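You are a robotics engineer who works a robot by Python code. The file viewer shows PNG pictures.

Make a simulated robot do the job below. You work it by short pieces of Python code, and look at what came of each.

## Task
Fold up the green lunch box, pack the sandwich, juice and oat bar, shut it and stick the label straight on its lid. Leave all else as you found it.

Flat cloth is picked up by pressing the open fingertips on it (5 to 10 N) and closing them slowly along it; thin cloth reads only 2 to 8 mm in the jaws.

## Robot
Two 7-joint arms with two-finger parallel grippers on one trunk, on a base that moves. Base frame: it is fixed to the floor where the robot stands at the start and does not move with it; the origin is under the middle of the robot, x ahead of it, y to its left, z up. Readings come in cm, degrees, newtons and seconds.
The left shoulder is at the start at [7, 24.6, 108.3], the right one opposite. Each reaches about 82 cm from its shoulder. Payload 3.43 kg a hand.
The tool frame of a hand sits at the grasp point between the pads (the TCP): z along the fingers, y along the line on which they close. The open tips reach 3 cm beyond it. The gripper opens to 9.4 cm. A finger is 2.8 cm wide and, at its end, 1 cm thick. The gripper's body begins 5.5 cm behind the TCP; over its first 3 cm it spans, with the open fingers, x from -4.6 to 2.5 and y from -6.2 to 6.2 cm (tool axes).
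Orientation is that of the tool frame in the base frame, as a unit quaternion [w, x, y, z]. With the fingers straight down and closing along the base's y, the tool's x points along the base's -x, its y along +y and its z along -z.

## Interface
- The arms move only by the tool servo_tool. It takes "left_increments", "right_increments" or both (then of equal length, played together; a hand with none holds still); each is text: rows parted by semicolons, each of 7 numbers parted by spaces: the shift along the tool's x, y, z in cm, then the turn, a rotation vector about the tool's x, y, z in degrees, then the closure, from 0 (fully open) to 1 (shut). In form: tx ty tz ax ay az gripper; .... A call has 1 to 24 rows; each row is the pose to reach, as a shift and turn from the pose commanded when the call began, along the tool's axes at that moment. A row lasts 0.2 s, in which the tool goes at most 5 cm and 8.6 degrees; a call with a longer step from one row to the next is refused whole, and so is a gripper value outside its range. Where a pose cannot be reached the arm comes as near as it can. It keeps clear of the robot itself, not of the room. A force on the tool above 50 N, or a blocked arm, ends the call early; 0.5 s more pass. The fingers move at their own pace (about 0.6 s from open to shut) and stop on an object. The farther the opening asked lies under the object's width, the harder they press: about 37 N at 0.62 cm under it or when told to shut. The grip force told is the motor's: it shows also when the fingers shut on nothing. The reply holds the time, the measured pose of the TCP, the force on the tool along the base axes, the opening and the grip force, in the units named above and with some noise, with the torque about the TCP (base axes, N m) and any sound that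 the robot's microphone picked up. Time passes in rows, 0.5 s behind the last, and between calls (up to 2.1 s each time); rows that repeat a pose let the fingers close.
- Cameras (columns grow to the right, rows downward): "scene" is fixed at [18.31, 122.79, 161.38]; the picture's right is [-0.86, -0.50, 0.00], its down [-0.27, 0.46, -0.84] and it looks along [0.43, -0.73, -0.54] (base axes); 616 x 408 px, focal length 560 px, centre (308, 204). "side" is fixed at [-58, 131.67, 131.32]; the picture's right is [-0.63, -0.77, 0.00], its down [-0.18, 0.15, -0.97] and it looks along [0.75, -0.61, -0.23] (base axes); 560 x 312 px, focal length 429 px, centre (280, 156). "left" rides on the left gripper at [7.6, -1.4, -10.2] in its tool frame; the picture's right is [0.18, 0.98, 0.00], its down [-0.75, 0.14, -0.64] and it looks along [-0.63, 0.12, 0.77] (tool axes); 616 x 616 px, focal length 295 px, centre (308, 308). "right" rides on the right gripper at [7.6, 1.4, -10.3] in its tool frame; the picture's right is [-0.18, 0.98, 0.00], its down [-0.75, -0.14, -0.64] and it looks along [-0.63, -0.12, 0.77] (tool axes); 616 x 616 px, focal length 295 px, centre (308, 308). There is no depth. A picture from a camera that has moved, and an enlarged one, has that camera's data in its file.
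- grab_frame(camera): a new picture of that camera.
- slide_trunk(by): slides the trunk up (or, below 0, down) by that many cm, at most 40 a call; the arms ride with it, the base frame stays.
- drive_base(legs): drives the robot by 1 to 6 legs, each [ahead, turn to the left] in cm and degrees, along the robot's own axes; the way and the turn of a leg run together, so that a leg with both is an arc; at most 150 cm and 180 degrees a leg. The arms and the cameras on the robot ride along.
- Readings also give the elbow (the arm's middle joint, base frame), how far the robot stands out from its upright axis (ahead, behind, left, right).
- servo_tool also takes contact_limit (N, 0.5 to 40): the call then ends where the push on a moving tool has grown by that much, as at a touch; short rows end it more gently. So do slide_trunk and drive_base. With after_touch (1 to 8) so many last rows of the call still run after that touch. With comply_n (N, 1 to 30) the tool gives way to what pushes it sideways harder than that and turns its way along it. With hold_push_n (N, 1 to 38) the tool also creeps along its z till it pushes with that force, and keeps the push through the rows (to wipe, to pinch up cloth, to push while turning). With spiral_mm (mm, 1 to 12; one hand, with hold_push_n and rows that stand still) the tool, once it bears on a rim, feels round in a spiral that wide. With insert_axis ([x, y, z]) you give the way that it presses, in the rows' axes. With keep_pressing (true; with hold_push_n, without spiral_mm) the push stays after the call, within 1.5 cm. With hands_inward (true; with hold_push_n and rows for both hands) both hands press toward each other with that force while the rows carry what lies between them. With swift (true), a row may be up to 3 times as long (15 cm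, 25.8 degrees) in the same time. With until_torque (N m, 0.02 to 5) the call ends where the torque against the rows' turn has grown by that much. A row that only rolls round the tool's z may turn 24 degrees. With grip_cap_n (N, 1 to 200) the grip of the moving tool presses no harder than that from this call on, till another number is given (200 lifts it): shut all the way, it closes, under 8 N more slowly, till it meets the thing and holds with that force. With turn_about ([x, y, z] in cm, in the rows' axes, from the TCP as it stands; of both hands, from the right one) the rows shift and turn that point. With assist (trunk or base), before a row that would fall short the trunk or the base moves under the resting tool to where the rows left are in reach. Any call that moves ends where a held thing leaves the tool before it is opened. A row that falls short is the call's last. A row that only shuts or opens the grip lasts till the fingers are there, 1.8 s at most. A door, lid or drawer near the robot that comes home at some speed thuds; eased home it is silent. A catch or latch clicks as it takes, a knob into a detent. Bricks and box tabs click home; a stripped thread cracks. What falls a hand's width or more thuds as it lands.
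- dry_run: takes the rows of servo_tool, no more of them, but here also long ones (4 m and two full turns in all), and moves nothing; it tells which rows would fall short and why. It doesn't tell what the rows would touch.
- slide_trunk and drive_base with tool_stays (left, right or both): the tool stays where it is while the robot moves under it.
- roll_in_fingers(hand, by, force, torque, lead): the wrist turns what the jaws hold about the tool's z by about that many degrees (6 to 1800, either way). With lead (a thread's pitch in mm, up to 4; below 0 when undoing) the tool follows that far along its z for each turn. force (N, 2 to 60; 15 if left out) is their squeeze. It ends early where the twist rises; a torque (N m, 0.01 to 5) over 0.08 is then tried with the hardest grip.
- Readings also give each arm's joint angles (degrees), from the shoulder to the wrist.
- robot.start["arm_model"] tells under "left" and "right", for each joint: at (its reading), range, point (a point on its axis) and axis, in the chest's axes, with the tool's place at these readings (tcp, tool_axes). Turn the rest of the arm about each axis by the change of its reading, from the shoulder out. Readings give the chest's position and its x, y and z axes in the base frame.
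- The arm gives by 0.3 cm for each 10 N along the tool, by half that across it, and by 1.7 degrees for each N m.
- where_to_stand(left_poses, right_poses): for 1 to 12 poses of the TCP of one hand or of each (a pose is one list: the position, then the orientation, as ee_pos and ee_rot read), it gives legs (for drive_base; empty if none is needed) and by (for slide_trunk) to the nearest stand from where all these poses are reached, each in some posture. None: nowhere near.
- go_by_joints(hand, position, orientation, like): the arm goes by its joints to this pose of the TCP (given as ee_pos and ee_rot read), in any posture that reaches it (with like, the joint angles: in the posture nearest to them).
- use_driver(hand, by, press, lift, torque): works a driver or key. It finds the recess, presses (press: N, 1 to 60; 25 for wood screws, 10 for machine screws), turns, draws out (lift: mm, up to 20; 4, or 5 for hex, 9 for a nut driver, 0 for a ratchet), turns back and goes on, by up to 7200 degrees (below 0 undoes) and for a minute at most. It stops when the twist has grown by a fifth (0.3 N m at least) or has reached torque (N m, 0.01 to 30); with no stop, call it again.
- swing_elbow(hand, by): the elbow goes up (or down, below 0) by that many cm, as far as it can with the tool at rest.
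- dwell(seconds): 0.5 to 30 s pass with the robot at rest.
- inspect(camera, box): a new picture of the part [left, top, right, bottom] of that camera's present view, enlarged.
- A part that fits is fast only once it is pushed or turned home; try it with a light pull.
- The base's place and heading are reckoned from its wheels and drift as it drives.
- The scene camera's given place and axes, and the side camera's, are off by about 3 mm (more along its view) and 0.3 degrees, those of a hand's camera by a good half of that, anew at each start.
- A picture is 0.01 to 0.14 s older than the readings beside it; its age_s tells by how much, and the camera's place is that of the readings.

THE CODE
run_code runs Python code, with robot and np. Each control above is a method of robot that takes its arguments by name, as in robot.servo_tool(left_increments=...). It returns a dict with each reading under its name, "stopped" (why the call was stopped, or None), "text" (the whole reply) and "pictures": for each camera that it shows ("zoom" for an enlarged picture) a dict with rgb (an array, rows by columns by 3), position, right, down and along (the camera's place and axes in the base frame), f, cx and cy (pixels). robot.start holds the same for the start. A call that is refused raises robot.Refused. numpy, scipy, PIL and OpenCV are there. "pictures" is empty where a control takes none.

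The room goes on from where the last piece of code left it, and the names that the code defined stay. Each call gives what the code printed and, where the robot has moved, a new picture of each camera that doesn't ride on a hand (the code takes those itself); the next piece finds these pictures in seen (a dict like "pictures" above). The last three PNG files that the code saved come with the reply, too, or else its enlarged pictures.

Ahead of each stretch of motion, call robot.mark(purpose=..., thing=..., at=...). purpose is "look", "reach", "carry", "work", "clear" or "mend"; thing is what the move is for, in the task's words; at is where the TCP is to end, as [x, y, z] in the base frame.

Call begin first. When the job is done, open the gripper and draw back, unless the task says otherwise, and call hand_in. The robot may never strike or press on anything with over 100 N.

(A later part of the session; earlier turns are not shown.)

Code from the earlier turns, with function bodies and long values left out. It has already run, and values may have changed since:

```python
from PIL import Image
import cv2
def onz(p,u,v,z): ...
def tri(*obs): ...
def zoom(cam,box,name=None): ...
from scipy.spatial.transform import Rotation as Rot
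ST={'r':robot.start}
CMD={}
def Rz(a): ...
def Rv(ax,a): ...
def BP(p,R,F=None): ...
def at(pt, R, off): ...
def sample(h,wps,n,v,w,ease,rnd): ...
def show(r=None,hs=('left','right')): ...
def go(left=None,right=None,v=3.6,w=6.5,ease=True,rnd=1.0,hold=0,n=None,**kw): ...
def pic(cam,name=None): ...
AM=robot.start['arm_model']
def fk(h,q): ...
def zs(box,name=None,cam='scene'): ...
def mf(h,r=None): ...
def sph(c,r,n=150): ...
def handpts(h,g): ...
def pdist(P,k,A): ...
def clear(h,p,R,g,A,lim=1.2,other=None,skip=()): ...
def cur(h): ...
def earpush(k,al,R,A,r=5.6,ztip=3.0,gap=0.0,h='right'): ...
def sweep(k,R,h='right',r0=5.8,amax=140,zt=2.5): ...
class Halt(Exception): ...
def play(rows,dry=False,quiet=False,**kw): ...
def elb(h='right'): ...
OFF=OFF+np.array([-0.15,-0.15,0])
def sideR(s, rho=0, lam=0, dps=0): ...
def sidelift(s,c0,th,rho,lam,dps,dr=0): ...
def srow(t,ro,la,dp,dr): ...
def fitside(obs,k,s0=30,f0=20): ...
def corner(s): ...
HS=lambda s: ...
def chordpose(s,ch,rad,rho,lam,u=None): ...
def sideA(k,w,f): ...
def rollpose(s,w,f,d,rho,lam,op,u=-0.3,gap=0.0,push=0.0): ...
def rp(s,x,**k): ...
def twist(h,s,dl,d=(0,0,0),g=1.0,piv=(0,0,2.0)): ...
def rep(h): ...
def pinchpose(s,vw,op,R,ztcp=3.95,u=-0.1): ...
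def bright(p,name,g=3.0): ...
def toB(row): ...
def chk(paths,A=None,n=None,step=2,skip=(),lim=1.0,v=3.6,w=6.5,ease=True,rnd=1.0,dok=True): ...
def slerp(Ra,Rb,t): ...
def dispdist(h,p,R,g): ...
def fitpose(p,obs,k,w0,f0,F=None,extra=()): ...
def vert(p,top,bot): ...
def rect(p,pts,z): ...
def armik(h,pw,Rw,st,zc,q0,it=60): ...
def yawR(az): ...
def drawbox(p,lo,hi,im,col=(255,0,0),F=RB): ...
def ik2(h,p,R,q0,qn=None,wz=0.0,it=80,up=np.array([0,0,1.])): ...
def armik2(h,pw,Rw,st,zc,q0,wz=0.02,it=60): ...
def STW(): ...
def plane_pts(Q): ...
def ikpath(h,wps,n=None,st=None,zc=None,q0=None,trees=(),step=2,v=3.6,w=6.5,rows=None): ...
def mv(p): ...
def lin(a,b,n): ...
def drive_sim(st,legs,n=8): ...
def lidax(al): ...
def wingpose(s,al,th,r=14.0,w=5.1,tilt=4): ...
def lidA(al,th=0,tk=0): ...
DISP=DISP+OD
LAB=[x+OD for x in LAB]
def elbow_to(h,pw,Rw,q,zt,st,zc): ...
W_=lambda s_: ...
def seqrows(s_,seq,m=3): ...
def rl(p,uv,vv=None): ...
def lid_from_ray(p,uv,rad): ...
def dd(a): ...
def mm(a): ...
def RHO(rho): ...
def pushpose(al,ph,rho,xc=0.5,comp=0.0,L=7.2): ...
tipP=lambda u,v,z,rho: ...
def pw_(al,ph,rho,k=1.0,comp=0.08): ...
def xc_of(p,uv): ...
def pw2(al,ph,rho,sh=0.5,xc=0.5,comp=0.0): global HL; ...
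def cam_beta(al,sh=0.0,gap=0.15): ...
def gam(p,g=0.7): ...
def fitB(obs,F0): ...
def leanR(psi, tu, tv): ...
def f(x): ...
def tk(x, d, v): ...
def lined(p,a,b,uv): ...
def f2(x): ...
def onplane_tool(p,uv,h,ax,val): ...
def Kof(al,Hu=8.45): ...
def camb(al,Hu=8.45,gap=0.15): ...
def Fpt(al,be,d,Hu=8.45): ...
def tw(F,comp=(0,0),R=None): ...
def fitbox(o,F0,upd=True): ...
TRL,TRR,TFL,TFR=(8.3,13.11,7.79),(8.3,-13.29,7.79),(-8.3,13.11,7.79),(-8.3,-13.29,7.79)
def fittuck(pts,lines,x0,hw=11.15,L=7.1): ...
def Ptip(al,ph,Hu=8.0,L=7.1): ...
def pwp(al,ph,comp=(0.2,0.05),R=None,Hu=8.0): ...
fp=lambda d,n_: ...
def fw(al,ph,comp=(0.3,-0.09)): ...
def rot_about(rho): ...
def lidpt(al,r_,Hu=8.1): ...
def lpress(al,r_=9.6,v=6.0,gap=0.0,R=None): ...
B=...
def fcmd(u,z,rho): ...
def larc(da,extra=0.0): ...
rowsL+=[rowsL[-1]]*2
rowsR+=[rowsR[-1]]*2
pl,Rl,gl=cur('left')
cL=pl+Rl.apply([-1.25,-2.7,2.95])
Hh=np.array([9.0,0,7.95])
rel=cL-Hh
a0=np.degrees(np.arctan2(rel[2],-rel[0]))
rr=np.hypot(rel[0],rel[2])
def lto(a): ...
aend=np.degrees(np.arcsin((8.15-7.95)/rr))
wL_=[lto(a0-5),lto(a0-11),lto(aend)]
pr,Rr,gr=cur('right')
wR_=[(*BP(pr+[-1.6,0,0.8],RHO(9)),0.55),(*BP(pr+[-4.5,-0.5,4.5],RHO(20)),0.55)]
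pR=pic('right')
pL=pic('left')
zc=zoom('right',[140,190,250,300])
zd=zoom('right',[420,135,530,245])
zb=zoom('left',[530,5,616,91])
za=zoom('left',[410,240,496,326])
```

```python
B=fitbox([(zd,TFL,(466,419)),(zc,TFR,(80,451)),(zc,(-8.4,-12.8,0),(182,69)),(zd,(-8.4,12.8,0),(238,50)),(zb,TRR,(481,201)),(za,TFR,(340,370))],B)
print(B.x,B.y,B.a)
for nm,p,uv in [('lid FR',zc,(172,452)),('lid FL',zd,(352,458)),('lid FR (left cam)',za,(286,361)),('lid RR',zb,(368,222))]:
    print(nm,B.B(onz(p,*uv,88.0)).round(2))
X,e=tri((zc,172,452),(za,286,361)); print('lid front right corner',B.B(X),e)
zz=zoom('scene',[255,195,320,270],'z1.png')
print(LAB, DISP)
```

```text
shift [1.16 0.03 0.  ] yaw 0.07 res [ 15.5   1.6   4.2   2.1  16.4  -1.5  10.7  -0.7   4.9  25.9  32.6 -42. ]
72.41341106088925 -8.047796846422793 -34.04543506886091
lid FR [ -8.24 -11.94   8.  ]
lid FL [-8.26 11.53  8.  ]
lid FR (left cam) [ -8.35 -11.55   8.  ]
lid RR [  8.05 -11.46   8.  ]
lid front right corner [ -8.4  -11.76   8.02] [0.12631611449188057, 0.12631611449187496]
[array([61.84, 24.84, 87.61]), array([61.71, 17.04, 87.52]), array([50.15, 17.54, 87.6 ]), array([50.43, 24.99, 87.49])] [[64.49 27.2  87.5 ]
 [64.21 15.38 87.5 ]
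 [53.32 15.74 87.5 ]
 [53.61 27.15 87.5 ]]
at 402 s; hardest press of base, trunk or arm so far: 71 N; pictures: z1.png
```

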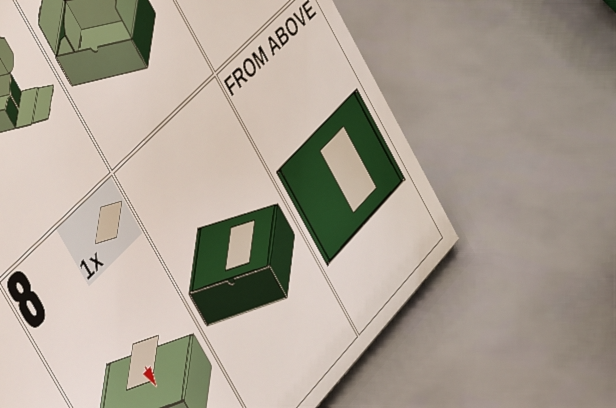

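```python
zz=zoom('scene',[280,205,302,243],'z1.png'); print(zz['rgb'].shape)
src=np.float32([[277,172],[358,89],[404,179],[328,265]]); dst=np.float32([[8.5,13.2],[8.5,-13.2],[-8.5,-13.2],[-8.5,13.2]])
Hm=cv2.getPerspectiveTransform(src,dst)
Lb=cv2.perspectiveTransform(np.float32([[[321,151],[344,127],[376,188],[353,212]]]),Hm)[0]; print(Lb.round(2),Lb.mean(0))
Hp=cv2.getPerspectiveTransform(src,np.float32([[100,100],[628,100],[628,440],[100,440]]))
zz=zoom('scene',[255,195,320,270]); Image.fromarray(cv2.warpPerspective(np.asarray(zz['rgb']).astype(np.uint8),Hp,(728,540),flags=cv2.INTER_CUBIC)).save('z1.png')
```

```text
(408, 616, 3)
[[ 5.68  1.94]
 [ 5.68 -5.7 ]
 [-5.77 -5.75]
 [-5.57  2.04]] [ 0.   -1.87]
at 402 s; hardest press of base, trunk or arm so far: 71 N; pictures: z1.png
```

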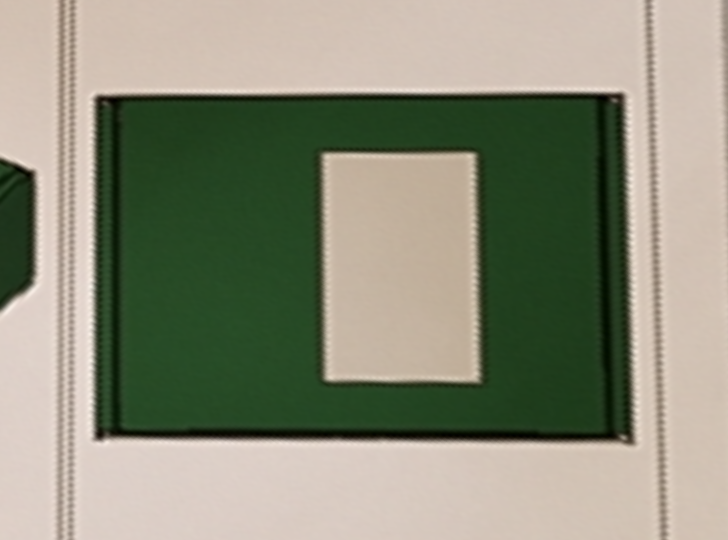

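```python
z1=zs([315,140,405,215],'z1.png'); z2=zs([355,200,430,250],'z2.png'); z3=zs([285,178,335,218],'z3.png',cam='side'); print(OFF)
```

```text
[ 0.02 -0.13  0.  ]
at 402 s; hardest press of base, trunk or arm so far: 71 N; pictures: z1.png, z2.png, z3.png
```

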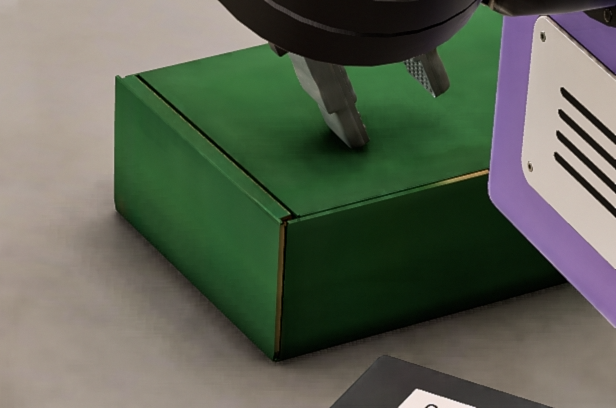

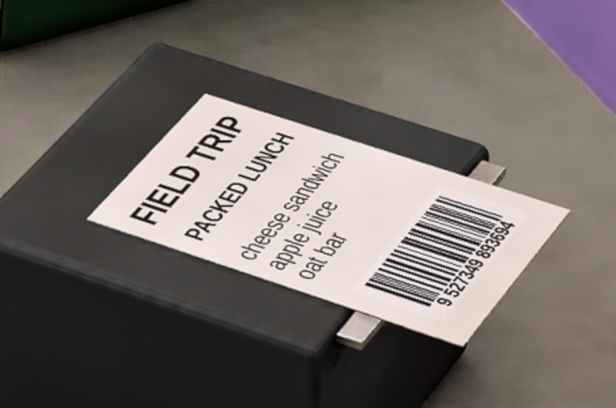

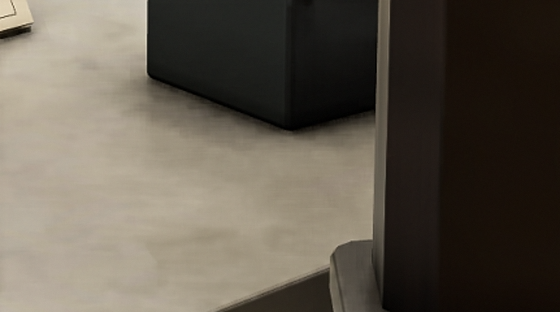

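```python
offs=[]
for pt,uv in[(TFL,(279,222)),(TRL,(115,76)),((-8.4,12.8,0),(276,361))]:
    W=B.W(np.array(pt,float)); s_=onz(z1,*uv,W[2]); offs.append(W-s_); print(W.round(2),(W-s_).round(2))
OF2=np.mean(offs,0)
LC=np.array([onz(z2,*uv,87.55)+OF2 for uv in[(86,220),(205,93),(572,210),(464,346)]]); print(LC.round(2))
ax=(LC[0]-LC[3]+LC[1]-LC[2]); print('dir',np.degrees(np.arctan2(ax[1],ax[0])),'len',np.linalg.norm(ax)/2,'w',np.linalg.norm(LC[0]-LC[1]),np.linalg.norm(LC[2]-LC[3]), 'short dir',np.degrees(np.arctan2(*(LC[0]-LC[1]+LC[3]-LC[2])[[1,0]])))
for uv in[(337,334),(362,343),(508,168),(484,161),(318,352),(487,147)]: print(uv,(onz(z2,*uv,87.4)+OF2).round(2))
def levR(psi,pitch=0.0): # world frame; camera on the right, fingers along heading psi
    R0=Rot.from_matrix(np.array([[0,-1,0],[0,0,-1],[1,0,0]],float).T); return Rz(psi)*Rv([0,1,0],pitch)*R0
print(levR(25).as_matrix().round(2))
```

```text
[72.88  7.46 87.79] [1.09 0.57 0.  ]
[86.63 -1.83 87.79] [0.69 0.62 0.  ]
[72.62  7.26 80.  ] [1.11 0.25 0.  ]
[[61.41 24.82 87.55]
 [61.2  17.11 87.55]
 [49.73 17.43 87.55]
 [49.98 25.07 87.55]]
dir -1.4143737808265282 len 11.453450736345767 w 7.707491262016527 7.653061897725553 short dir 88.2750590198973
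(337, 334) [53.24 26.1  87.4 ]
(362, 343) [52.49 26.15 87.4 ]
(508, 168) [52.13 16.12 87.4 ]
(484, 161) [52.86 16.13 87.4 ]
(318, 352) [53.36 27.13 87.4 ]
(487, 147) [53.05 15.4  87.4 ]
[[ 0.42  0.    0.91]
 [-0.91  0.    0.42]
 [ 0.   -1.    0.  ]]
at 402 s; hardest press of base, trunk or arm so far: 71 N; pictures: none, as the robot has not moved
```

```python
def grasp(psi,y=20.6,ov=1.3,back=0,up=0,pitch=0):
    R=levR(psi,pitch); tip=np.array([49.85+ov,y,87.55]); return at(tip,R,[0,0,3+back])+[0,0,up],R
p0,R0=CMD['right']
for psi in(15,22,30):
    pg,Rg=grasp(psi); pp_,_=grasp(psi,back=4,up=0.3)
    mid=(np.array([53,6,96.5]),slerp(R0,Rg,0.35),0.6); mid2=(np.array([45,13,93]),slerp(R0,Rg,0.8),0.7)
    w_=[mid,mid2,(pp_,Rg,0.72),(pg,Rg,0.72)]
    print('psi',psi,pg.round(1)); ikpath('right',w_,step=4)
    go(right=w_,dry=True)
```

```text
psi 15 [48.3 19.8 87.6]
0 [59.9  0.  95.9] e0.0/0.0 mg19(j4) q [ 90.  32.  70. 125. -99. -90. 119.] el [ 33. -20. 123.] arm/hand []
4 [56.6  2.9 96.2] e0.0/0.0 mg7(j4) q [  91.   28.   62.  137. -114. -102.  126.] el [ 35. -19. 123.] arm/hand []
8 [52.3  6.6 96.2] e0.1/0.2 mg0(j4) q [  87.   18.   48.  144. -128. -127.  135.] el [ 38. -17. 121.] arm/hand []
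12 [48.4 10.  94.5] e0.0/0.0 mg3(j4) q [  77.   10.   31.  141. -144. -152.  135.] el [ 40. -14. 115.] arm/hand []
16 [45.  13.7 92.4] e0.0/0.0 mg2(j6) q [  70.    1.   17.  132. -158. -162.  124.] el [ 42. -10. 112.] arm/hand []
20 [45.1 18.4 88.3] e0.0/0.0 mg3(j6) q [  66.  -14.    9.  119. -159. -161.  115.] el [ 45.  -4. 110.] arm/hand []
22 [48.3 19.8 87.5] e0.0/0.0 mg2(j2) q [  69.  -21.   10.  116. -157. -154.  113.] el [ 47.  -1. 112.] arm/hand []
DRY 23 right hand would fall short: row 8, 9, 10, 11, 12, 13, 14, 15, 16, 17, 18, 19, 20, 21, 22, 23 (row 8: the arm would meet the robot's body; short by 0.8 cm and 4.0 degrees; another posture of the arm reaches the last pose; with assist the robot looks for a place from which the rows are in reach)
psi 22 [48.4 19.5 87.6]
0 [59.9  0.  95.9] e0.0/0.0 mg19(j4) q [ 90.  32.  70. 125. -99. -89. 118.] el [ 33. -20. 123.] arm/hand []
4 [56.8  2.7 96.2] e0.0/0.0 mg7(j4) q [  90.   29.   63.  137. -115. -100.  125.] el [ 34. -20. 123.] arm/hand []
8 [52.7  6.2 96.3] e0.6/0.9 mg0(j4) q [  87.   22.   49.  144. -134. -121.  131.] el [ 37. -18. 121.] arm/hand []
12 [48.9  9.6 94.7] e0.0/0.0 mg2(j4) q [  82.    9.   29.  142. -149. -144.  135.] el [ 41. -14. 117.] arm/hand []
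16 [45.4 12.8 93. ] e0.0/0.0 mg4(j6) q [  76.   -1.   14.  134. -157. -160.  130.] el [ 43. -10. 114.] arm/hand []
20 [44.8 16.9 89. ] e0.0/0.0 mg3(j6) q [  71.  -16.    5.  122. -160. -161.  121.] el [ 46.  -4. 112.] arm/hand []
23 [48.4 19.5 87.5] e0.5/0.9 mg0(j2) q [  73.  -23.    6.  116. -163. -149.  113.] el [ 48.  -0. 114.] arm/hand []
DRY 24 right hand would fall short: row 9, 10, 11, 12, 13, 14, 15, 16, 17, 18, 19, 20, 21, 22, 23, 24 (row 9: the arm would meet the robot's body; short by 1.3 cm and 7.0 degrees; another posture of the arm reaches the last pose; with assist the robot looks for a place from which the rows are in reach)
psi 30 [48.6 19.1 87.6]
0 [59.9  0.  95.9] e0.0/0.0 mg19(j4) q [ 90.  32.  70. 125. -99. -89. 118.] el [ 33. -20. 123.] arm/hand []
4 [56.8  2.7 96.2] e0.0/0.0 mg7(j4) q [  90.   31.   63.  137. -118.  -99.  123.] el [ 33. -20. 123.] arm/hand []
8 [52.7  6.2 96.3] e1.1/1.7 mg0(j4) q [  87.   24.   47.  144. -141. -116.  128.] el [ 36. -19. 121.] arm/hand []
12 [48.9  9.5 94.7] e0.0/0.0 mg2(j4) q [  85.    6.   25.  142. -155. -139.  136.] el [ 42. -14. 119.] arm/hand []
16 [45.4 12.8 93. ] e0.0/0.0 mg5(j5) q [  80.   -7.   10.  134. -159. -159.  136.] el [ 45.  -8. 116.] arm/hand []
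20 [45.1 16.2 89. ] e0.0/0.0 mg1(j2) q [  75.  -22.    0.  122. -162. -160.  127.] el [ 48.  -2. 114.] arm/hand []
23 [48.6 19.1 87.5] e4.3/8.5 mg0(j2) q [  77.  -23.    2.  116. -164. -147.  117.] el [ 48.  -1. 115.] arm/hand []
DRY 24 right hand would fall short: row 9, 10, 11, 12, 13, 14, 15, 16, 17, 18, 19, 20, 21, 22, 23, 24 (row 9: joint 4 at its end (1 is at the shoulder); short by 1.4 cm and 8.0 degrees; another posture of the arm reaches the last pose; with assist the robot looks for a place from which the rows are in reach)
at 402 s; hardest press of base, trunk or arm so far: 71 N; pictures: scene, side
```

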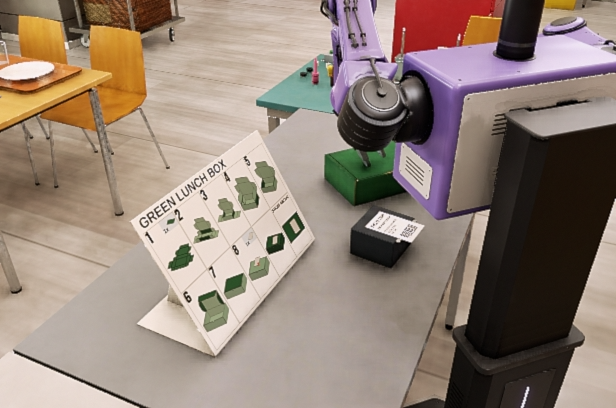

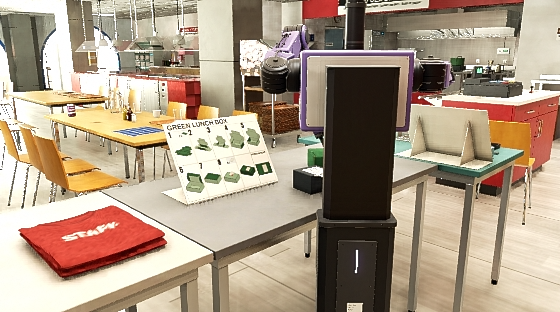

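```python
st,zc_=STW(); print(st,zc_); print(AM['right']['lim'].T)
def sols(h,p,R,N=120,st=None,zc=None,seed=0,mmin=4):
    s0,z0=STW(); st=st or s0; zc=zc or z0
    rg=np.random.default_rng(seed); lim=AM[h]['lim']; C_=Rz(st[2]); o=np.array([st[0],st[1],zc]); out=[]
    for i in range(N):
        q0=lim[:,0]+(lim[:,1]-lim[:,0])*(0.1+0.8*rg.random(7))
        q,e,a,pts=ik2(h,C_.inv().apply(p-o),C_.inv()*R,q0,it=50)
        mg=np.minimum(q-lim[:,0],lim[:,1]-q).min()
        if e<0.1 and a<0.3 and mg>mmin and all(np.abs(q-x[0]).max()>18 for x in out): out.append((q,mg,C_.apply(pts)+o))
    out.sort(key=lambda x:(np.sign(x[0][5]),x[0][0]))
    for q,mg,W in out: print(q.round(),'mg %.0f'%mg,'el',W[3].round(),'wr',W[5].round(),'sh',W[1].round())
    return out
pg,Rg=grasp(22)
S1=sols('right',pg,Rg)
print('place')
Rp=Rz(B.a+1.5)*Rv([0,1,0],9)*levR(22); pp_=B.W(np.array([-7.3,-3.5,9.6]))
S2=sols('right',pp_,Rp)
```

```text
(32.26, 29.86, -40.5) 124.2
[[ -66.  -23. -147.    2. -164. -164. -172.]
 [ 170.  147.  147.  144.  164.  164.  172.]]
[-32.  38. 130. 116.  -3. -25. 101.] mg 17 el [  3.   2. 103.] wr [31. 12. 88.] sh [ 22.   7. 124.]
[-25.  42. 122. 116.  17. -25.  84.] mg 25 el [  4.  -1. 102.] wr [31. 12. 88.] sh [ 22.   7. 124.]
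[-16.  45. 113. 116.  37. -28.  70.] mg 28 el [  6.  -4. 102.] wr [31. 12. 88.] sh [ 22.   7. 124.]
[  0.  48.  95. 116.  62. -36.  55.] mg 28 el [  9.  -8. 103.] wr [31. 12. 88.] sh [ 22.   7. 124.]
[ 21.  46.  72. 116.  84. -49.  49.] mg 28 el [ 15. -13. 103.] wr [31. 12. 88.] sh [ 22.   7. 124.]
[ 45.  36.  46. 116. 107. -70.  51.] mg 28 el [ 24. -15. 105.] wr [31. 12. 88.] sh [ 22.   7. 124.]
[  62.   14.   25.  116.  137. -101.   66.] mg 27 el [ 36. -13. 109.] wr [31. 12. 88.] sh [ 22.   7. 124.]
[152. 140. -54. 116.   8. -25.  92.] mg 7 el [  3.   0. 103.] wr [31. 12. 88.] sh [ 22.   7. 124.]
[160. 136. -63. 116.  29. -26.  76.] mg 10 el [  5.  -3. 102.] wr [31. 12. 88.] sh [ 22.   7. 124.]
[-38.  33. 137. 116. 147.  27. -78.] mg 10 el [  2.   5. 103.] wr [31. 12. 88.] sh [ 22.   7. 124.]
[  -5.   48.  100.  116. -141.   33. -139.] mg 23 el [  8.  -7. 103.] wr [31. 12. 88.] sh [ 22.   7. 124.]
[  21.   46.   73.  116. -122.   49. -157.] mg 15 el [ 15. -13. 103.] wr [31. 12. 88.] sh [ 22.   7. 124.]
[  44.   37.   48.  116. -112.   69. -167.] mg 5 el [ 23. -15. 105.] wr [31. 12. 88.] sh [ 22.   7. 124.]
[ 166.  134.  -69.  116. -155.   28. -127.] mg 4 el [  6.  -5. 102.] wr [31. 12. 88.] sh [ 22.   7. 124.]
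place
[  3.  38. 131. 109. 122. -23.  13.] mg 16 el [ 14.  -8. 100.] wr [46. -3. 92.] sh [ 22.   7. 124.]
[ 32.  48.  97. 109. 129. -45.  37.] mg 35 el [ 18. -16. 106.] wr [46. -3. 92.] sh [ 22.   7. 124.]
[ 54.  46.  72. 109. 138. -58.  51.] mg 26 el [ 22. -19. 111.] wr [46. -3. 92.] sh [ 22.   7. 124.]
[ 73.  38.  49. 109. 149. -72.  65.] mg 15 el [ 28. -20. 115.] wr [46. -4. 92.] sh [ 22.   7. 124.]
[  99.  -16.    4.  109. -158. -111.  125.] mg 6 el [ 48.  -5. 126.] wr [46. -4. 92.] sh [ 22.   7. 124.]
[ -6.  31. 142. 109. -58.  14. 166.] mg 5 el [13. -3. 98.] wr [46. -4. 92.] sh [ 22.   7. 124.]
[  25.   47.  105.  109.  -74.   40. -168.] mg 4 el [ 17. -15. 105.] wr [46. -3. 92.] sh [ 22.   7. 124.]
[  64.   43.   60.  109.  -73.   65. -158.] mg 14 el [ 25. -20. 113.] wr [46. -3. 92.] sh [ 22.   7. 124.]
[  89.   21.   28.  109.  -66.   90. -147.] mg 25 el [ 36. -18. 121.] wr [46. -3. 92.] sh [ 22.   7. 124.]
[  98.   -7.    9.  109.  -54.  107. -132.] mg 16 el [ 46.  -9. 125.] wr [46. -3. 92.] sh [ 22.   7. 124.]
at 402 s; hardest press of base, trunk or arm so far: 71 N; pictures: none, as the robot has not moved
```

```python
FL=Rv([0,0,1],180)
def jpath(h,qs,n=12,g=0.6,pr=True):
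    s0,z0=STW(); C_=Rz(s0[2]); o=np.array([s0[0],s0[1],z0]); qs=np.array(qs,float); s=np.r_[0,np.cumsum(np.abs(np.diff(qs,axis=0)).max(1))]; out=[]
    for t in np.linspace(0,s[-1],n+1)[1:]:
        q=np.array([np.interp(t,s,qs[:,j]) for j in range(7)]); P,Rq,pts,ax=fk(h,q); p=C_.apply(P)+o; R=C_*Rot.from_matrix(Rq); W=C_.apply(pts)+o
        H=np.concatenate([R.apply(x)+p for x in handpts(h,g).values()]); Hb=B.B(H)
        dbox=np.linalg.norm(np.maximum(0,np.abs(Hb-[0,0,4])-[8.6,13.3,4.1]),axis=1).min(); ot=H[H[:,0]>39]; 
        if pr: print(q.round(),'tcp',p.round(1),'z',R.apply([0,0,1]).round(2),'el',W[3].round(),'box %.1f disp %.1f table %.1f mast %.1f'%(dbox,dispdist(h,*toB((p,R,g))),ot[:,2].min()-80 if len(ot) else 99,np.linalg.norm(H[:,:2]-[28,31],axis=1).min()))
        out.append((p,R,g))
    return out
q0=np.array(ST['r']['right_joint angles'])
for psi in(25,35):
    pg,Rg=grasp(psi); print('cam left psi',psi); S=sols('right',pg,Rg*FL,N=80)
print('place, cam left'); S=sols('right',pp_,Rp*FL,N=80)
print('to cam right'); pq,Rq_=grasp(22,back=5,up=3); S=sols('right',pq,Rq_,N=60)
```

```text
cam left psi 25
[-34.  36. 134. 116. -19. -27. -62.] mg 13 el [  2.   3. 103.] wr [31. 11. 88.] sh [ 22.   7. 124.]
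[  -9.   47.  107.  116.   40.  -28. -109.] mg 28 el [  7.  -6. 103.] wr [31. 11. 88.] sh [ 22.   7. 124.]
[  24.   47.   71.  116.   80.  -46. -128.] mg 28 el [ 15. -13. 104.] wr [31. 11. 88.] sh [ 22.   7. 124.]
[  50.   33.   42.  116.  108.  -72. -126.] mg 28 el [ 26. -16. 106.] wr [31. 11. 88.] sh [ 22.   7. 124.]
[  67.    8.   21.  116.  141. -105. -109.] mg 23 el [ 39. -12. 110.] wr [31. 11. 88.] sh [ 22.   7. 124.]
[150. 141. -50. 116.  -9. -25. -72.] mg 6 el [  3.   1. 103.] wr [31. 11. 88.] sh [ 22.   7. 124.]
[162. 135. -63. 116.  23. -26. -97.] mg 8 el [  5.  -4. 103.] wr [31. 11. 88.] sh [ 22.   7. 124.]
[-36.  35. 136. 116. 142.  28. 108.] mg 11 el [  2.   4. 103.] wr [31. 11. 88.] sh [ 22.   7. 124.]
[   8.   49.   89.  116. -135.   36.   38.] mg 28 el [ 11. -10. 103.] wr [31. 11. 88.] sh [ 22.   7. 124.]
[  40.   41.   54.  116. -116.   60.   19.] mg 28 el [ 21. -15. 105.] wr [31. 11. 88.] sh [ 22.   7. 124.]
[  65.   11.   23.  116. -105.  100.    6.] mg 28 el [ 38. -13. 110.] wr [31. 11. 88.] sh [ 22.   7. 124.]
[  71.   -4.   15.  116. -104.  119.    2.] mg 19 el [ 43.  -8. 112.] wr [31. 11. 88.] sh [ 22.   7. 124.]
cam left psi 35
[-21.  43. 127. 116. -22. -29. -51.] mg 20 el [  5.  -3. 102.] wr [33.  8. 88.] sh [ 22.   7. 124.]
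[ -3.  49. 106. 116.  17. -26. -83.] mg 28 el [  8.  -9. 103.] wr [33.  8. 88.] sh [ 22.   7. 124.]
[  21.   50.   81.  116.   54.  -34. -108.] mg 28 el [ 14. -13. 105.] wr [33.  8. 88.] sh [ 22.   7. 124.]
[  42.   44.   57.  116.   79.  -47. -118.] mg 28 el [ 20. -16. 107.] wr [33.  8. 88.] sh [ 22.   7. 124.]
[  57.   34.   40.  116.   98.  -63. -119.] mg 28 el [ 27. -17. 109.] wr [33.  8. 88.] sh [ 22.   7. 124.]
[  75.    1.   15.  116.  139. -104. -101.] mg 24 el [ 42. -11. 114.] wr [33.  8. 88.] sh [ 22.   7. 124.]
[155. 139. -49. 116. -28. -31. -45.] mg 8 el [  4.  -1. 102.] wr [33.  8. 88.] sh [ 22.   7. 124.]
[164. 134. -60. 116. -10. -27. -61.] mg 6 el [  6.  -5. 103.] wr [33.  8. 88.] sh [ 22.   7. 124.]
[-23.  42. 129. 116. 140.  29. 117.] mg 18 el [  5.  -2. 102.] wr [33.  8. 88.] sh [ 22.   7. 124.]
[  24.   50.   77.  116. -140.   35.   52.] mg 24 el [ 14. -14. 105.] wr [33.  8. 88.] sh [ 22.   7. 124.]
[  58.   33.   39.  116. -115.   64.   27.] mg 28 el [ 28. -17. 109.] wr [33.  8. 88.] sh [ 22.   7. 124.]
[  73.    6.   18.  116. -107.   97.   16.] mg 28 el [ 40. -13. 113.] wr [33.  8. 88.] sh [ 22.   7. 124.]
[151. 142. -44. 116. 127.  34. 125.] mg 5 el [  4.   1. 102.] wr [33.  8. 88.] sh [ 22.   7. 124.]
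place, cam left
[  24.   47.  106.  109.  126.  -39. -148.] mg 24 el [ 17. -14. 105.] wr [46. -4. 92.] sh [ 22.   7. 124.]
[  60.   45.   65.  109.  140.  -62. -126.] mg 24 el [ 24. -20. 112.] wr [46. -4. 92.] sh [ 22.   7. 124.]
[  83.   30.   37.  109.  158.  -82. -104.] mg 6 el [ 33. -20. 119.] wr [46. -4. 92.] sh [ 22.   7. 124.]
[  99.  -17.    3.  109. -156. -111.  -53.] mg 6 el [ 48.  -5. 126.] wr [46. -4. 92.] sh [ 22.   7. 124.]
[ 11.  43. 121. 109. -72.  30.   7.] mg 26 el [ 15. -11. 102.] wr [46. -4. 92.] sh [ 22.   7. 124.]
[ 36.  48.  92. 109. -74.  47.  15.] mg 35 el [ 19. -17. 107.] wr [46. -4. 92.] sh [ 22.   7. 124.]
[ 57.  46.  68. 109. -73.  60.  20.] mg 35 el [ 23. -19. 111.] wr [46. -4. 92.] sh [ 22.   7. 124.]
[ 74.  38.  49. 109. -71.  73.  25.] mg 35 el [ 28. -20. 116.] wr [46. -4. 92.] sh [ 22.   7. 124.]
[ 88.  22.  29. 109. -67.  89.  33.] mg 35 el [ 36. -18. 121.] wr [46. -4. 92.] sh [ 22.   7. 124.]
[ 97.  -1.  13. 109. -58. 104.  44.] mg 22 el [ 44. -11. 125.] wr [46. -4. 92.] sh [ 22.   7. 124.]
to cam right
[-40.  49. 134. 125.   7. -28.  94.] mg 13 el [ -1.  -1. 107.] wr [26. 10. 91.] sh [ 22.   7. 124.]
[-25.  56. 119. 125.  35. -31.  72.] mg 19 el [  2.  -6. 107.] wr [26. 10. 91.] sh [ 22.   7. 124.]
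[ 34.  54.  56. 125.  88. -59.  49.] mg 19 el [ 14. -16. 107.] wr [26. 10. 91.] sh [ 22.   7. 124.]
[ 53.  40.  34. 125. 108. -78.  52.] mg 19 el [ 23. -18. 108.] wr [26. 10. 91.] sh [ 22.   7. 124.]
[  66.   18.   18.  125.  135. -107.   65.] mg 19 el [ 35. -15. 110.] wr [26. 10. 91.] sh [ 22.   7. 124.]
[132. 137. -37. 125. -13. -30. 112.] mg 10 el [ -2.   3. 107.] wr [26. 10. 91.] sh [ 22.   7. 124.]
[140. 131. -46. 125.   9. -28.  93.] mg 16 el [ -0.  -2. 107.] wr [26. 10. 91.] sh [ 22.   7. 124.]
[153. 125. -60. 125.  32. -31.  74.] mg 17 el [  2.  -6. 107.] wr [26. 10. 91.] sh [ 22.   7. 124.]
[ -10.   59.  102.  125. -146.   37. -138.] mg 18 el [  5. -10. 107.] wr [26. 10. 91.] sh [ 22.   7. 124.]
[  23.   57.   67.  125. -128.   52. -157.] mg 15 el [ 11. -15. 107.] wr [26. 10. 91.] sh [ 22.   7. 124.]
[  40.   51.   49.  125. -121.   63. -165.] mg 7 el [ 17. -17. 108.] wr [26. 10. 91.] sh [ 22.   7. 124.]
[  71.   -4.    9.  125. -117.  137.  165.] mg 7 el [ 43.  -9. 112.] wr [26. 10. 91.] sh [ 22.   7. 124.]
[127. 143. -31. 125. 137.  33. -73.] mg 4 el [ -2.   6. 108.] wr [26. 10. 91.] sh [ 22.   7. 124.]
[ 161.  123.  -69.  125. -153.   33. -131.] mg 9 el [  3.  -8. 107.] wr [26. 10. 91.] sh [ 22.   7. 124.]
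at 402 s; hardest press of base, trunk or arm so far: 71 N; pictures: none, as the robot has not moved
```

```python
def qsol(h,p,R,q0):
    s0,z0=STW(); C_=Rz(s0[2]); o=np.array([s0[0],s0[1],z0]); q,e,a,pts=ik2(h,C_.inv().apply(p-o),C_.inv()*R,q0,it=60); assert e<0.1 and a<0.3,(e,a); return q
pq,Rq_=grasp(25,back=5,up=3)
qR=qsol('right',pq,Rq_,[34,54,56,125,88,-59,49]); print('R'); _=jpath('right',[q0,qR])
pq,Rq_=grasp(32,back=5,up=3)
qL=qsol('right',pq,Rq_*FL,[40,45,54,125,-116,60,19]); print('L'); _=jpath('right',[q0,qL])
for psi in(20,25,32,40):
  for nm,F_ in(('R',Rv([0,0,1],0)),('L',FL)):
    ps=[]
    for bk in(0,4): 
        pg,Rg=grasp(psi,back=bk); qq=(Rg*F_).as_quat(); ps.append([*pg.round(2),qq[3],*qq[:3]])
    r_=robot.where_to_stand(right_poses=[[float(v_) for v_ in p_] for p_ in ps]); print(psi,nm,r_['text'][:160].replace('\n',' | '))
```

```text
R
[ 85.  34.  70. 124. -81. -86. 113.] tcp [53.8  3.7 91.9] z [ 0.01  0.02 -1.  ] el [ 32. -20. 121.] box 12.0 disp 8.5 table 8.8 mast 26.8
[ 81.  36.  69. 124. -66. -83. 108.] tcp [47.6  8.  90.4] z [-0.24  0.27 -0.93] el [ 31. -21. 119.] box 15.8 disp 5.8 table 7.0 mast 23.9
[ 77.  37.  67. 124. -51. -80. 102.] tcp [42.5 12.4 91.2] z [-0.43  0.5  -0.75] el [ 30. -21. 117.] box 17.4 disp 6.1 table 7.7 mast 20.4
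[ 72.  39.  66. 124. -36. -78.  97.] tcp [39.  16.3 93.5] z [-0.51  0.7  -0.49] el [ 28. -20. 116.] box 16.7 disp 7.4 table 11.0 mast 15.1
[ 68.  41.  64. 124. -21. -75.  91.] tcp [37.3 19.3 96.7] z [-0.49  0.85 -0.2 ] el [ 27. -20. 114.] box 16.8 disp 8.9 table 13.4 mast 11.5
[ 63.  43.  63. 124.  -6. -72.  86.] tcp [37.3 21.3 99.9] z [-0.36  0.93  0.09] el [ 25. -20. 113.] box 17.7 disp 9.5 table 12.3 mast 9.6
[ 59.  45.  62. 125.  10. -69.  80.] tcp [ 38.8  22.  102.3] z [-0.15  0.94  0.32] el [ 23. -20. 112.] box 19.2 disp 9.5 table 10.3 mast 9.7
[ 55.  47.  60. 125.  25. -67.  74.] tcp [ 41.1  21.7 103.2] z [0.11 0.88 0.46] el [ 22. -19. 110.] box 21.2 disp 8.9 table 8.5 mast 12.0
[ 50.  49.  59. 125.  40. -64.  69.] tcp [ 43.4  20.7 102.3] z [0.39 0.78 0.49] el [ 20. -19. 110.] box 23.8 disp 8.2 table 7.9 mast 15.0
[ 46.  51.  57. 125.  55. -61.  63.] tcp [45.  19.4 99.7] z [0.63 0.66 0.41] el [ 18. -18. 109.] box 22.6 disp 7.0 table 10.1 mast 15.5
[ 42.  53.  56. 125.  70. -58.  58.] tcp [45.3 18.1 95.6] z [0.81 0.53 0.24] el [ 16. -17. 109.] box 23.0 disp 5.8 table 7.2 mast 15.4
[ 37.  55.  54. 125.  85. -56.  52.] tcp [43.9 17.2 90.6] z [ 0.91  0.42 -0.  ] el [ 15. -17. 108.] box 25.4 disp 2.9 table 4.3 mast 14.6
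L
[ 87.  33.  69. 124. -98. -77. 111.] tcp [58.7  2.8 92.7] z [ 0.27 -0.02 -0.96] el [ 32. -20. 122.] box 6.8 disp 9.7 table 9.1 mast 28.7
[  84.   35.   66.  124. -101.  -64.  104.] tcp [57.2  5.7 90.2] z [ 0.26  0.15 -0.95] el [ 31. -21. 120.] box 9.7 disp 6.1 table 6.4 mast 26.9
[  81.   36.   64.  124. -103.  -52.   96.] tcp [55.7  8.5 88.4] z [ 0.26  0.32 -0.91] el [ 30. -21. 119.] box 11.5 disp 2.9 table 4.4 mast 25.2
[  78.   38.   62.  124. -106.  -40.   89.] tcp [54.3 11.2 87.3] z [ 0.28  0.46 -0.84] el [ 29. -21. 118.] box 12.8 disp 0.0 table 3.2 mast 23.4
[  75.   40.   59.  124. -108.  -28.   82.] tcp [52.9 13.6 86.8] z [ 0.31  0.59 -0.75] el [ 28. -21. 116.] box 14.6 disp 0.0 table 2.6 mast 21.6
[  72.   41.   57.  124. -110.  -16.   74.] tcp [51.7 15.6 86.8] z [ 0.37  0.68 -0.63] el [ 27. -21. 115.] box 16.6 disp 0.0 table 2.6 mast 19.9
[  69.   43.   54.  124. -113.   -4.   67.] tcp [50.5 17.1 87.1] z [ 0.43  0.75 -0.51] el [ 26. -20. 114.] box 18.2 disp 0.0 table 3.1 mast 18.1
[  65.   44.   52.  125. -115.    8.   59.] tcp [49.4 18.1 87.7] z [ 0.51  0.77 -0.38] el [ 24. -20. 113.] box 19.8 disp 0.5 table 3.9 mast 16.5
[  62.   46.   49.  125. -118.   21.   52.] tcp [48.3 18.5 88.5] z [ 0.59  0.76 -0.26] el [ 23. -20. 112.] box 22.0 disp 1.1 table 3.9 mast 14.9
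[  59.   48.   47.  125. -120.   33.   44.] tcp [47.1 18.3 89.3] z [ 0.68  0.72 -0.15] el [ 22. -20. 112.] box 23.6 disp 0.5 table 4.0 mast 13.5
[  56.   49.   44.  125. -123.   45.   37.] tcp [45.8 17.6 90. ] z [ 0.77  0.64 -0.06] el [ 20. -19. 111.] box 25.2 disp 1.2 table 4.2 mast 12.3
[  53.   51.   42.  125. -125.   57.   29.] tcp [44.4 16.4 90.6] z [0.85 0.53 0.  ] el [ 19. -19. 111.] box 25.8 disp 2.5 table 4.4 mast 11.3
20 R legs: [] | by: 0.0
20 L legs: [] | by: 0.0
25 R legs: [] | by: 0.0
25 L legs: [] | by: 0.0
32 R legs: [] | by: 0.0
32 L legs: [] | by: 0.0
40 R legs: [] | by: 0.0
40 L legs: [] | by: 0.0
at 402 s; hardest press of base, trunk or arm so far: 71 N; pictures: scene, side
```

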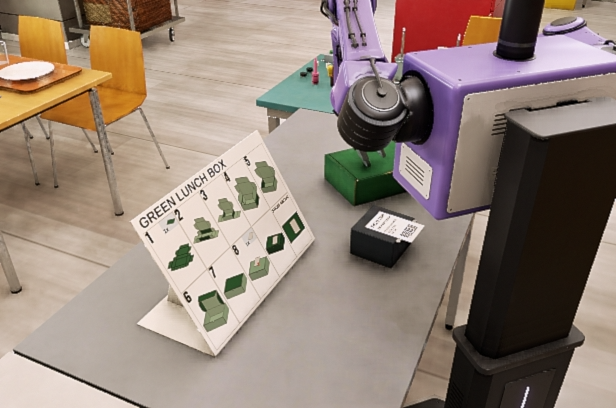

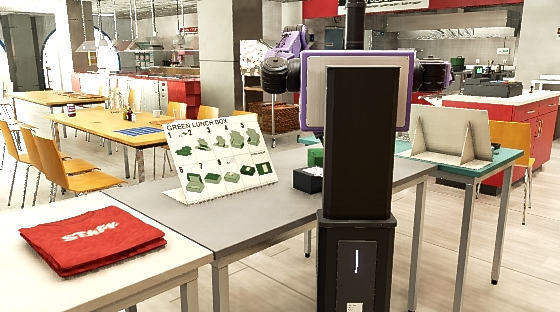

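```python
PSI=22
for tgt,ps_,pit in [((45,11,95),22,12),((46,9,95),20,15),((44.5,12.5,94),22,8)]:
    Rq_=levR(ps_,pit)*FL; qL=qsol('right',np.array(tgt,float),Rq_,[45,50,50,125,-116,50,25]); print(tgt,qL.round()); _=jpath('right',[q0,qL],n=8)
print('left')
pl,Rl,gl=cur('left')
for tv in(25,32):
    R_=leanR(-180,3,tv); off=[0,-2.7,2.95]
    wL_=[(*BP(pl+[0.5,0,2.5],Rl),gl),(*BP(at([3.6,-1.0,14.5],R_,off),R_),gl),(*BP(at([3.6,-1.0,7.8],R_,off),R_),gl)]
    ikpath('left',wL_,step=2); go(left=wL_,dry=True)
```

```text
(45, 11, 95) [  55.   72.   49.  142. -102.   39.   19.]
[ 85.  37.  69. 126. -97. -73. 106.] tcp [56.6  3.8 92. ] z [ 0.23  0.07 -0.97] el [ 31. -21. 121.] box 9.1 disp 8.4 table 8.3 mast 27.5
[ 81.  42.  66. 128. -97. -57.  94.] tcp [53.3  7.7 89.9] z [ 0.21  0.33 -0.92] el [ 28. -21. 119.] box 13.3 disp 3.7 table 6.0 mast 24.8
[ 77.  47.  63. 131. -98. -41.  81.] tcp [50.7 11.3 89.4] z [ 0.25  0.54 -0.81] el [ 25. -22. 118.] box 15.8 disp 1.3 table 5.3 mast 22.2
[ 72.  52.  60. 133. -99. -25.  69.] tcp [48.8 14.  90.2] z [ 0.33  0.68 -0.65] el [ 22. -22. 117.] box 18.5 disp 1.8 table 6.0 mast 19.9
[  68.   57.   57.  135. -100.   -9.   56.] tcp [47.7 15.4 91.6] z [ 0.47  0.74 -0.49] el [ 19. -21. 116.] box 20.9 disp 1.2 table 7.5 mast 17.9
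[  64.   62.   54.  138. -100.    7.   44.] tcp [47.  15.3 93.2] z [ 0.63  0.7  -0.34] el [ 16. -21. 116.] box 22.6 disp 2.2 table 9.1 mast 16.2
[  59.   67.   52.  140. -101.   23.   31.] tcp [46.2 13.8 94.4] z [ 0.78  0.57 -0.24] el [ 13. -20. 116.] box 23.5 disp 4.2 table 9.7 mast 14.9
[  55.   72.   49.  142. -102.   39.   19.] tcp [45. 11. 95.] z [ 0.91  0.37 -0.21] el [ 10. -19. 116.] box 22.6 disp 6.4 table 10.1 mast 14.3
(46, 9, 95) [ 57.  74.  50. 143. -93.  36.  17.]
[ 86.  37.  69. 126. -95. -73. 106.] tcp [56.5  3.6 92.2] z [ 0.22  0.07 -0.97] el [ 30. -21. 121.] box 9.2 disp 8.6 table 8.6 mast 27.5
[ 82.  42.  66. 129. -95. -58.  93.] tcp [53.2  7.4 90.4] z [ 0.2   0.33 -0.92] el [ 28. -22. 120.] box 13.4 disp 4.1 table 6.5 mast 25.0
[ 78.  47.  64. 131. -95. -42.  81.] tcp [50.7 10.8 90.1] z [ 0.24  0.54 -0.81] el [ 25. -22. 118.] box 15.7 disp 2.0 table 5.9 mast 22.7
[ 73.  53.  61. 133. -95. -26.  68.] tcp [49.1 13.3 90.9] z [ 0.33  0.68 -0.66] el [ 22. -22. 117.] box 18.2 disp 2.6 table 6.7 mast 20.6
[ 69.  58.  58. 136. -94. -11.  55.] tcp [48.2 14.4 92.3] z [ 0.47  0.73 -0.5 ] el [ 19. -21. 117.] box 20.2 disp 2.1 table 8.2 mast 18.9
[ 65.  63.  56. 138. -94.   5.  42.] tcp [47.7 14.  93.7] z [ 0.63  0.68 -0.36] el [ 15. -21. 116.] box 21.6 disp 3.0 table 9.8 mast 17.4
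[ 61.  69.  53. 141. -94.  20.  29.] tcp [47.2 12.1 94.7] z [ 0.79  0.54 -0.28] el [ 13. -20. 117.] box 21.8 disp 4.7 table 10.2 mast 16.4
[ 57.  74.  50. 143. -93.  36.  17.] tcp [46.  9. 95.] z [ 0.91  0.33 -0.26] el [ 10. -19. 117.] box 20.7 disp 7.5 table 10.4 mast 16.1
(44.5, 12.5, 94) [  51.   67.   48.  138. -110.   47.   20.]
[ 85.  36.  69. 125. -98. -72. 107.] tcp [56.9  4.1 91.7] z [ 0.24  0.08 -0.97] el [ 31. -21. 121.] box 9.0 disp 8.0 table 8.1 mast 27.4
[ 80.  40.  66. 127. -99. -55.  94.] tcp [53.9  8.4 89.4] z [ 0.23  0.34 -0.91] el [ 28. -21. 119.] box 13.0 disp 3.0 table 5.5 mast 24.6
[  75.   45.   63.  129. -101.  -38.   82.] tcp [51.4 12.2 88.8] z [ 0.27  0.55 -0.79] el [ 26. -21. 117.] box 15.5 disp 0.2 table 4.6 mast 21.9
[  70.   49.   60.  131. -103.  -21.   69.] tcp [49.5 15.  89.4] z [ 0.36  0.7  -0.62] el [ 23. -21. 116.] box 18.4 disp 1.1 table 5.2 mast 19.3
[  65.   53.   57.  133. -105.   -4.   57.] tcp [48.2 16.5 90.7] z [ 0.49  0.75 -0.45] el [ 20. -21. 115.] box 20.9 disp 0.0 table 6.7 mast 17.1
[  60.   58.   54.  135. -107.   13.   45.] tcp [47.2 16.6 92.2] z [ 0.64  0.71 -0.29] el [ 17. -20. 114.] box 22.9 disp 1.0 table 7.8 mast 15.2
[  56.   62.   51.  136. -108.   30.   32.] tcp [46.1 15.1 93.4] z [ 0.8   0.58 -0.18] el [ 15. -20. 114.] box 24.1 disp 2.9 table 8.3 mast 13.6
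[  51.   67.   48.  138. -110.   47.   20.] tcp [44.5 12.5 94. ] z [ 0.92  0.37 -0.14] el [ 12. -19. 114.] box 23.6 disp 5.3 table 8.6 mast 12.8
left
0 [73.  -3.2 94. ] e0.0/0.0 mg7(j2) q [ 125.  -16.   11.   90. -140.   33.  -27.] el [ 67.  22. 138.] arm/hand []
2 [73.7 -9.1 97.1] e0.0/0.0 mg2(j2) q [ 123.  -21.    9.   76. -149.   42.  -16.] el [ 65.  20. 136.] arm/hand []
4 [ 74.  -11.8  94. ] e0.1/0.1 mg0(j2) q [ 113.  -23.    7.   65. -152.   44.  -11.] el [ 65.  19. 132.] arm/hand []
5 [ 74.  -11.8  91.6] e0.1/0.1 mg0(j2) q [ 109.  -23.    6.   62. -151.   42.  -12.] el [ 66.  18. 130.] arm/hand []
DRY 6 every row is in reach
0 [73.  -3.2 94. ] e0.0/0.0 mg8(j2) q [ 125.  -15.   12.   91. -139.   33.  -28.] el [ 67.  22. 138.] arm/hand []
2 [73.9 -8.8 97.1] e0.0/0.0 mg6(j2) q [ 122.  -17.   11.   78. -143.   41.  -23.] el [ 67.  21. 136.] arm/hand []
4 [ 74.3 -11.4  94.1] e0.0/0.0 mg5(j2) q [ 113.  -18.    9.   68. -143.   41.  -23.] el [ 67.  20. 132.] arm/hand []
5 [ 74.3 -11.4  91.7] e0.0/0.0 mg5(j2) q [ 109.  -18.    9.   66. -142.   40.  -24.] el [ 68.  19. 130.] arm/hand []
DRY 6 every row is in reach
at 402 s; hardest press of base, trunk or arm so far: 71 N; pictures: scene, side
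```

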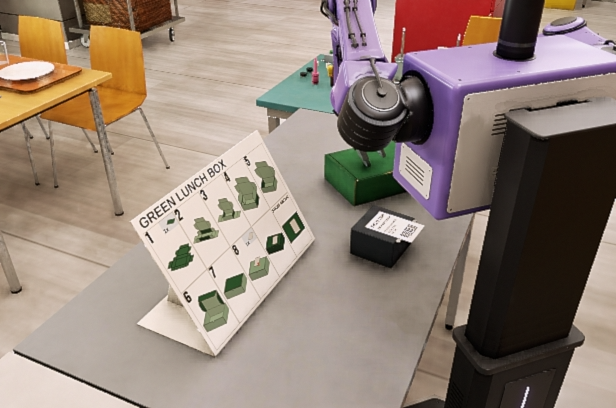

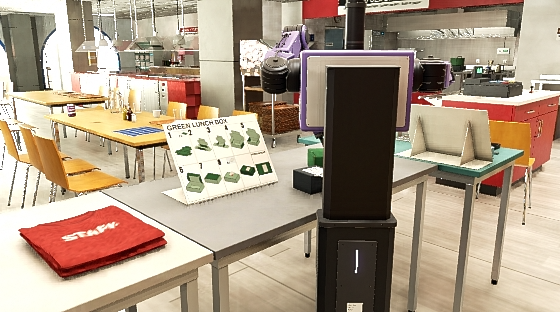

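```python
s0,z0=STW(); C_=Rz(s0[2]); o_=np.array([s0[0],s0[1],z0])
def jclear(qa,qb,n=10):
    m=[99,99,99]; L=0; pp0=None
    for t in np.linspace(0,1,n+1):
        q=qa+(qb-qa)*t; P,Rq,pts,ax=fk('right',q); p=C_.apply(P)+o_; R=C_*Rot.from_matrix(Rq)
        H=np.concatenate([R.apply(x)+p for x in handpts('right',0.6).values()]); ot=H[H[:,0]>38]
        m[0]=min(m[0],dispdist('right',*toB((p,R,0.6)))); m[1]=min(m[1],ot[:,2].min()-80 if len(ot) else 99); m[2]=min(m[2],np.linalg.norm(H[:,:2]-[28,31],axis=1).min())
        if pp0 is not None: L+=np.linalg.norm(p-pp0)
        pp0=p
    return m,L
res=[]
pre=grasp(22,back=4,up=0.5)[0]
for x_ in(42,44,46):
  for y_ in(6,9,12):
    for z_ in(92,95,98):
      for ps_,pit in((22,0),(35,0),(35,12),(45,5),(22,15)):
        try: q=qsol('right',np.array([x_,y_,z_],float),levR(ps_,pit)*FL,[55,50,45,125,-116,50,25])
        except AssertionError: continue
        lim=AM['right']['lim']; mg=np.minimum(q-lim[:,0],lim[:,1]-q).min()
        if mg<5 or q[5]<25: continue
        m,L=jclear(q0,q); res.append((m[0],m[1],m[2],L+np.linalg.norm(pre-[x_,y_,z_]),(x_,y_,z_,ps_,pit),q.round()))
res=[x for x in res if x[0]>3.5 and x[1]>4]; res.sort(key=lambda x:x[3])
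for x in res[:12]: print(np.round(x[:4],1),x[4],x[5])
```

```text
[ 3.9  4.5 19.3 35.3] (46, 9, 95, 35, 12) [  85.   67.   28.  138. -119.   33.   50.]
[ 6.2  4.3 22.3 36.2] (46, 6, 95, 35, 12) [  97.   66.   19.  136. -127.   37.   59.]
[ 3.8  5.2 21.9 38.4] (46, 9, 98, 45, 5) [ 103.   53.   15.  136. -133.   50.   60.]
[ 4.8  5.1 24.8 39.7] (46, 6, 98, 45, 5) [ 109.   50.    8.  134. -136.   58.   63.]
[ 5.   4.8 22.6 40. ] (46, 6, 98, 35, 0) [  97.   62.   16.  134. -135.   55.   57.]
[ 4.   4.6 21.6 40.4] (44, 9, 98, 45, 5) [ 105.   53.    9.  138. -135.   53.   57.]
[ 3.7  4.3 19.3 41.2] (44, 9, 98, 35, 0) [  91.   64.   17.  138. -135.   54.   50.]
[ 5.   4.5 24.5 41.9] (44, 6, 98, 45, 5) [ 112.   49.    3.  135. -138.   61.   60.]
[ 5.4  4.3 22.3 42. ] (44, 6, 98, 35, 0) [ 101.   62.    9.  135. -138.   59.   54.]
[ 4.5  4.4 19.2 42.7] (44, 6, 98, 22, 0) [  79.   77.   28.  139. -133.   51.   46.]
[ 4.6  4.1 21.5 42.9] (42, 9, 98, 45, 5) [ 108.   52.    3.  139. -137.   57.   54.]
at 402 s; hardest press of base, trunk or arm so far: 71 N; pictures: none, as the robot has not moved
```

```python
pq=np.array([46,6,95.]); Rq_=levR(35,12)*FL; qL=qsol('right',pq,Rq_,[97,66,19,136,-127,37,59]); qq=Rq_.as_quat()
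pre,Rg=grasp(22,back=4,up=0.6); Rg=Rg*FL
c0=CMD['right']; CMD['right']=(pq,Rq_); ikpath('right',[(pre,Rg,0.72),(grasp(22)[0],Rg,0.72)],q0=qL,step=1); CMD['right']=c0
robot.mark(purpose='reach',thing='label',at=grasp(22)[0].round(1).tolist())
r=robot.go_by_joints(hand='right',position=pq.tolist(),orientation=[float(qq[3]),*map(float,qq[:3])],like=[float(v_) for v_ in qL]); ST['r']=r
CMD['right']=(pq,Rq_); show(r,['right','left']); print(r['right_elbow'],r['chest position'])
pR=pic('right','r.png')
```

```text
0 [45.7  8.4 93.6] e0.0/0.0 mg9(j4) q [  85.   61.   24.  135. -118.   46.   43.] el [ 17. -22. 120.] arm/hand []
1 [45.3 11.9 91.7] e0.0/0.0 mg13(j4) q [  68.   55.   33.  131. -115.   55.   29.] el [ 19. -21. 115.] arm/hand []
2 [45.  15.6 89.5] e0.0/0.0 mg19(j4) q [  53.   47.   40.  125. -116.   65.   18.] el [ 20. -19. 110.] arm/hand []
3 [46.1 18.3 88.1] e0.0/0.0 mg25(j4) q [  46.   40.   44.  119. -115.   71.   13.] el [ 22. -16. 106.] arm/hand []
4 [48.4 19.5 87.5] e0.0/0.0 mg28(j4) q [  45.   36.   46.  116. -112.   71.   12.] el [ 24. -15. 105.] arm/hand []
R box [-29.75  -3.09  14.97] z [ 0.35  0.91 -0.21] y [0.07 0.19 0.98] F [ 0.05  1.   -0.7 ] open 4.19 gf 0.1 err [-0.    0.06 -0.03] q [ 100.   60.   14.  136. -121.   44.   52.]
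L box [-2.93  4.75 12.1 ] z [ 0.03 -0.42 -0.91] y [-0.05 -0.91  0.42] F [-0.25  0.19  0.2 ] open 3.78 gf 0.0 err [ 0.03 -0.    0.08] q [ 122.  -12.   14.   92. -143.   28.  -26.]
[17.43, -22.38, 124.27] [32.43, 29.52, 124.31]
at 405 s; hardest press of base, trunk or arm so far: 71 N; pictures: scene, side, r.png
```

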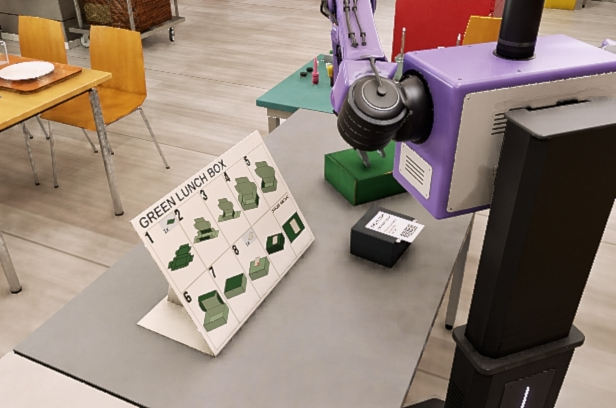

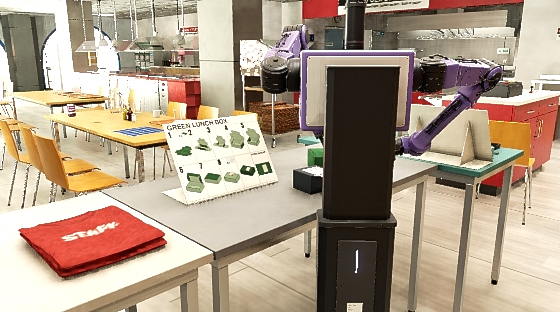

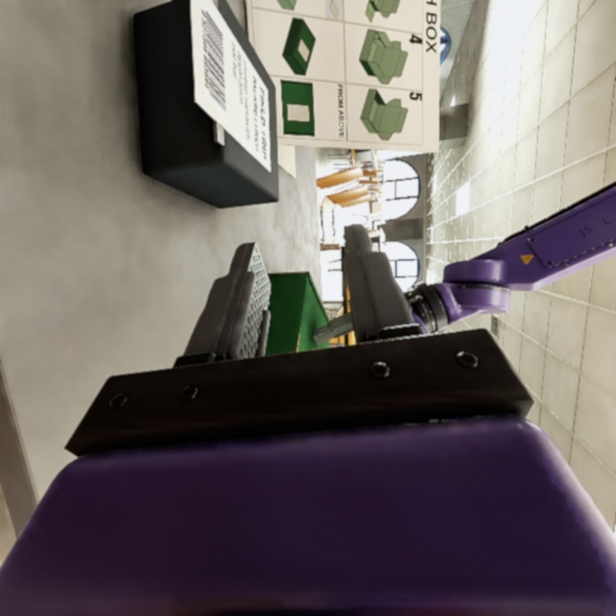

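```python
zA=zoom('right',[130,0,340,210],'a.png'); pRA=pR
```

```text
at 405 s; hardest press of base, trunk or arm so far: 71 N; pictures: a.png
```

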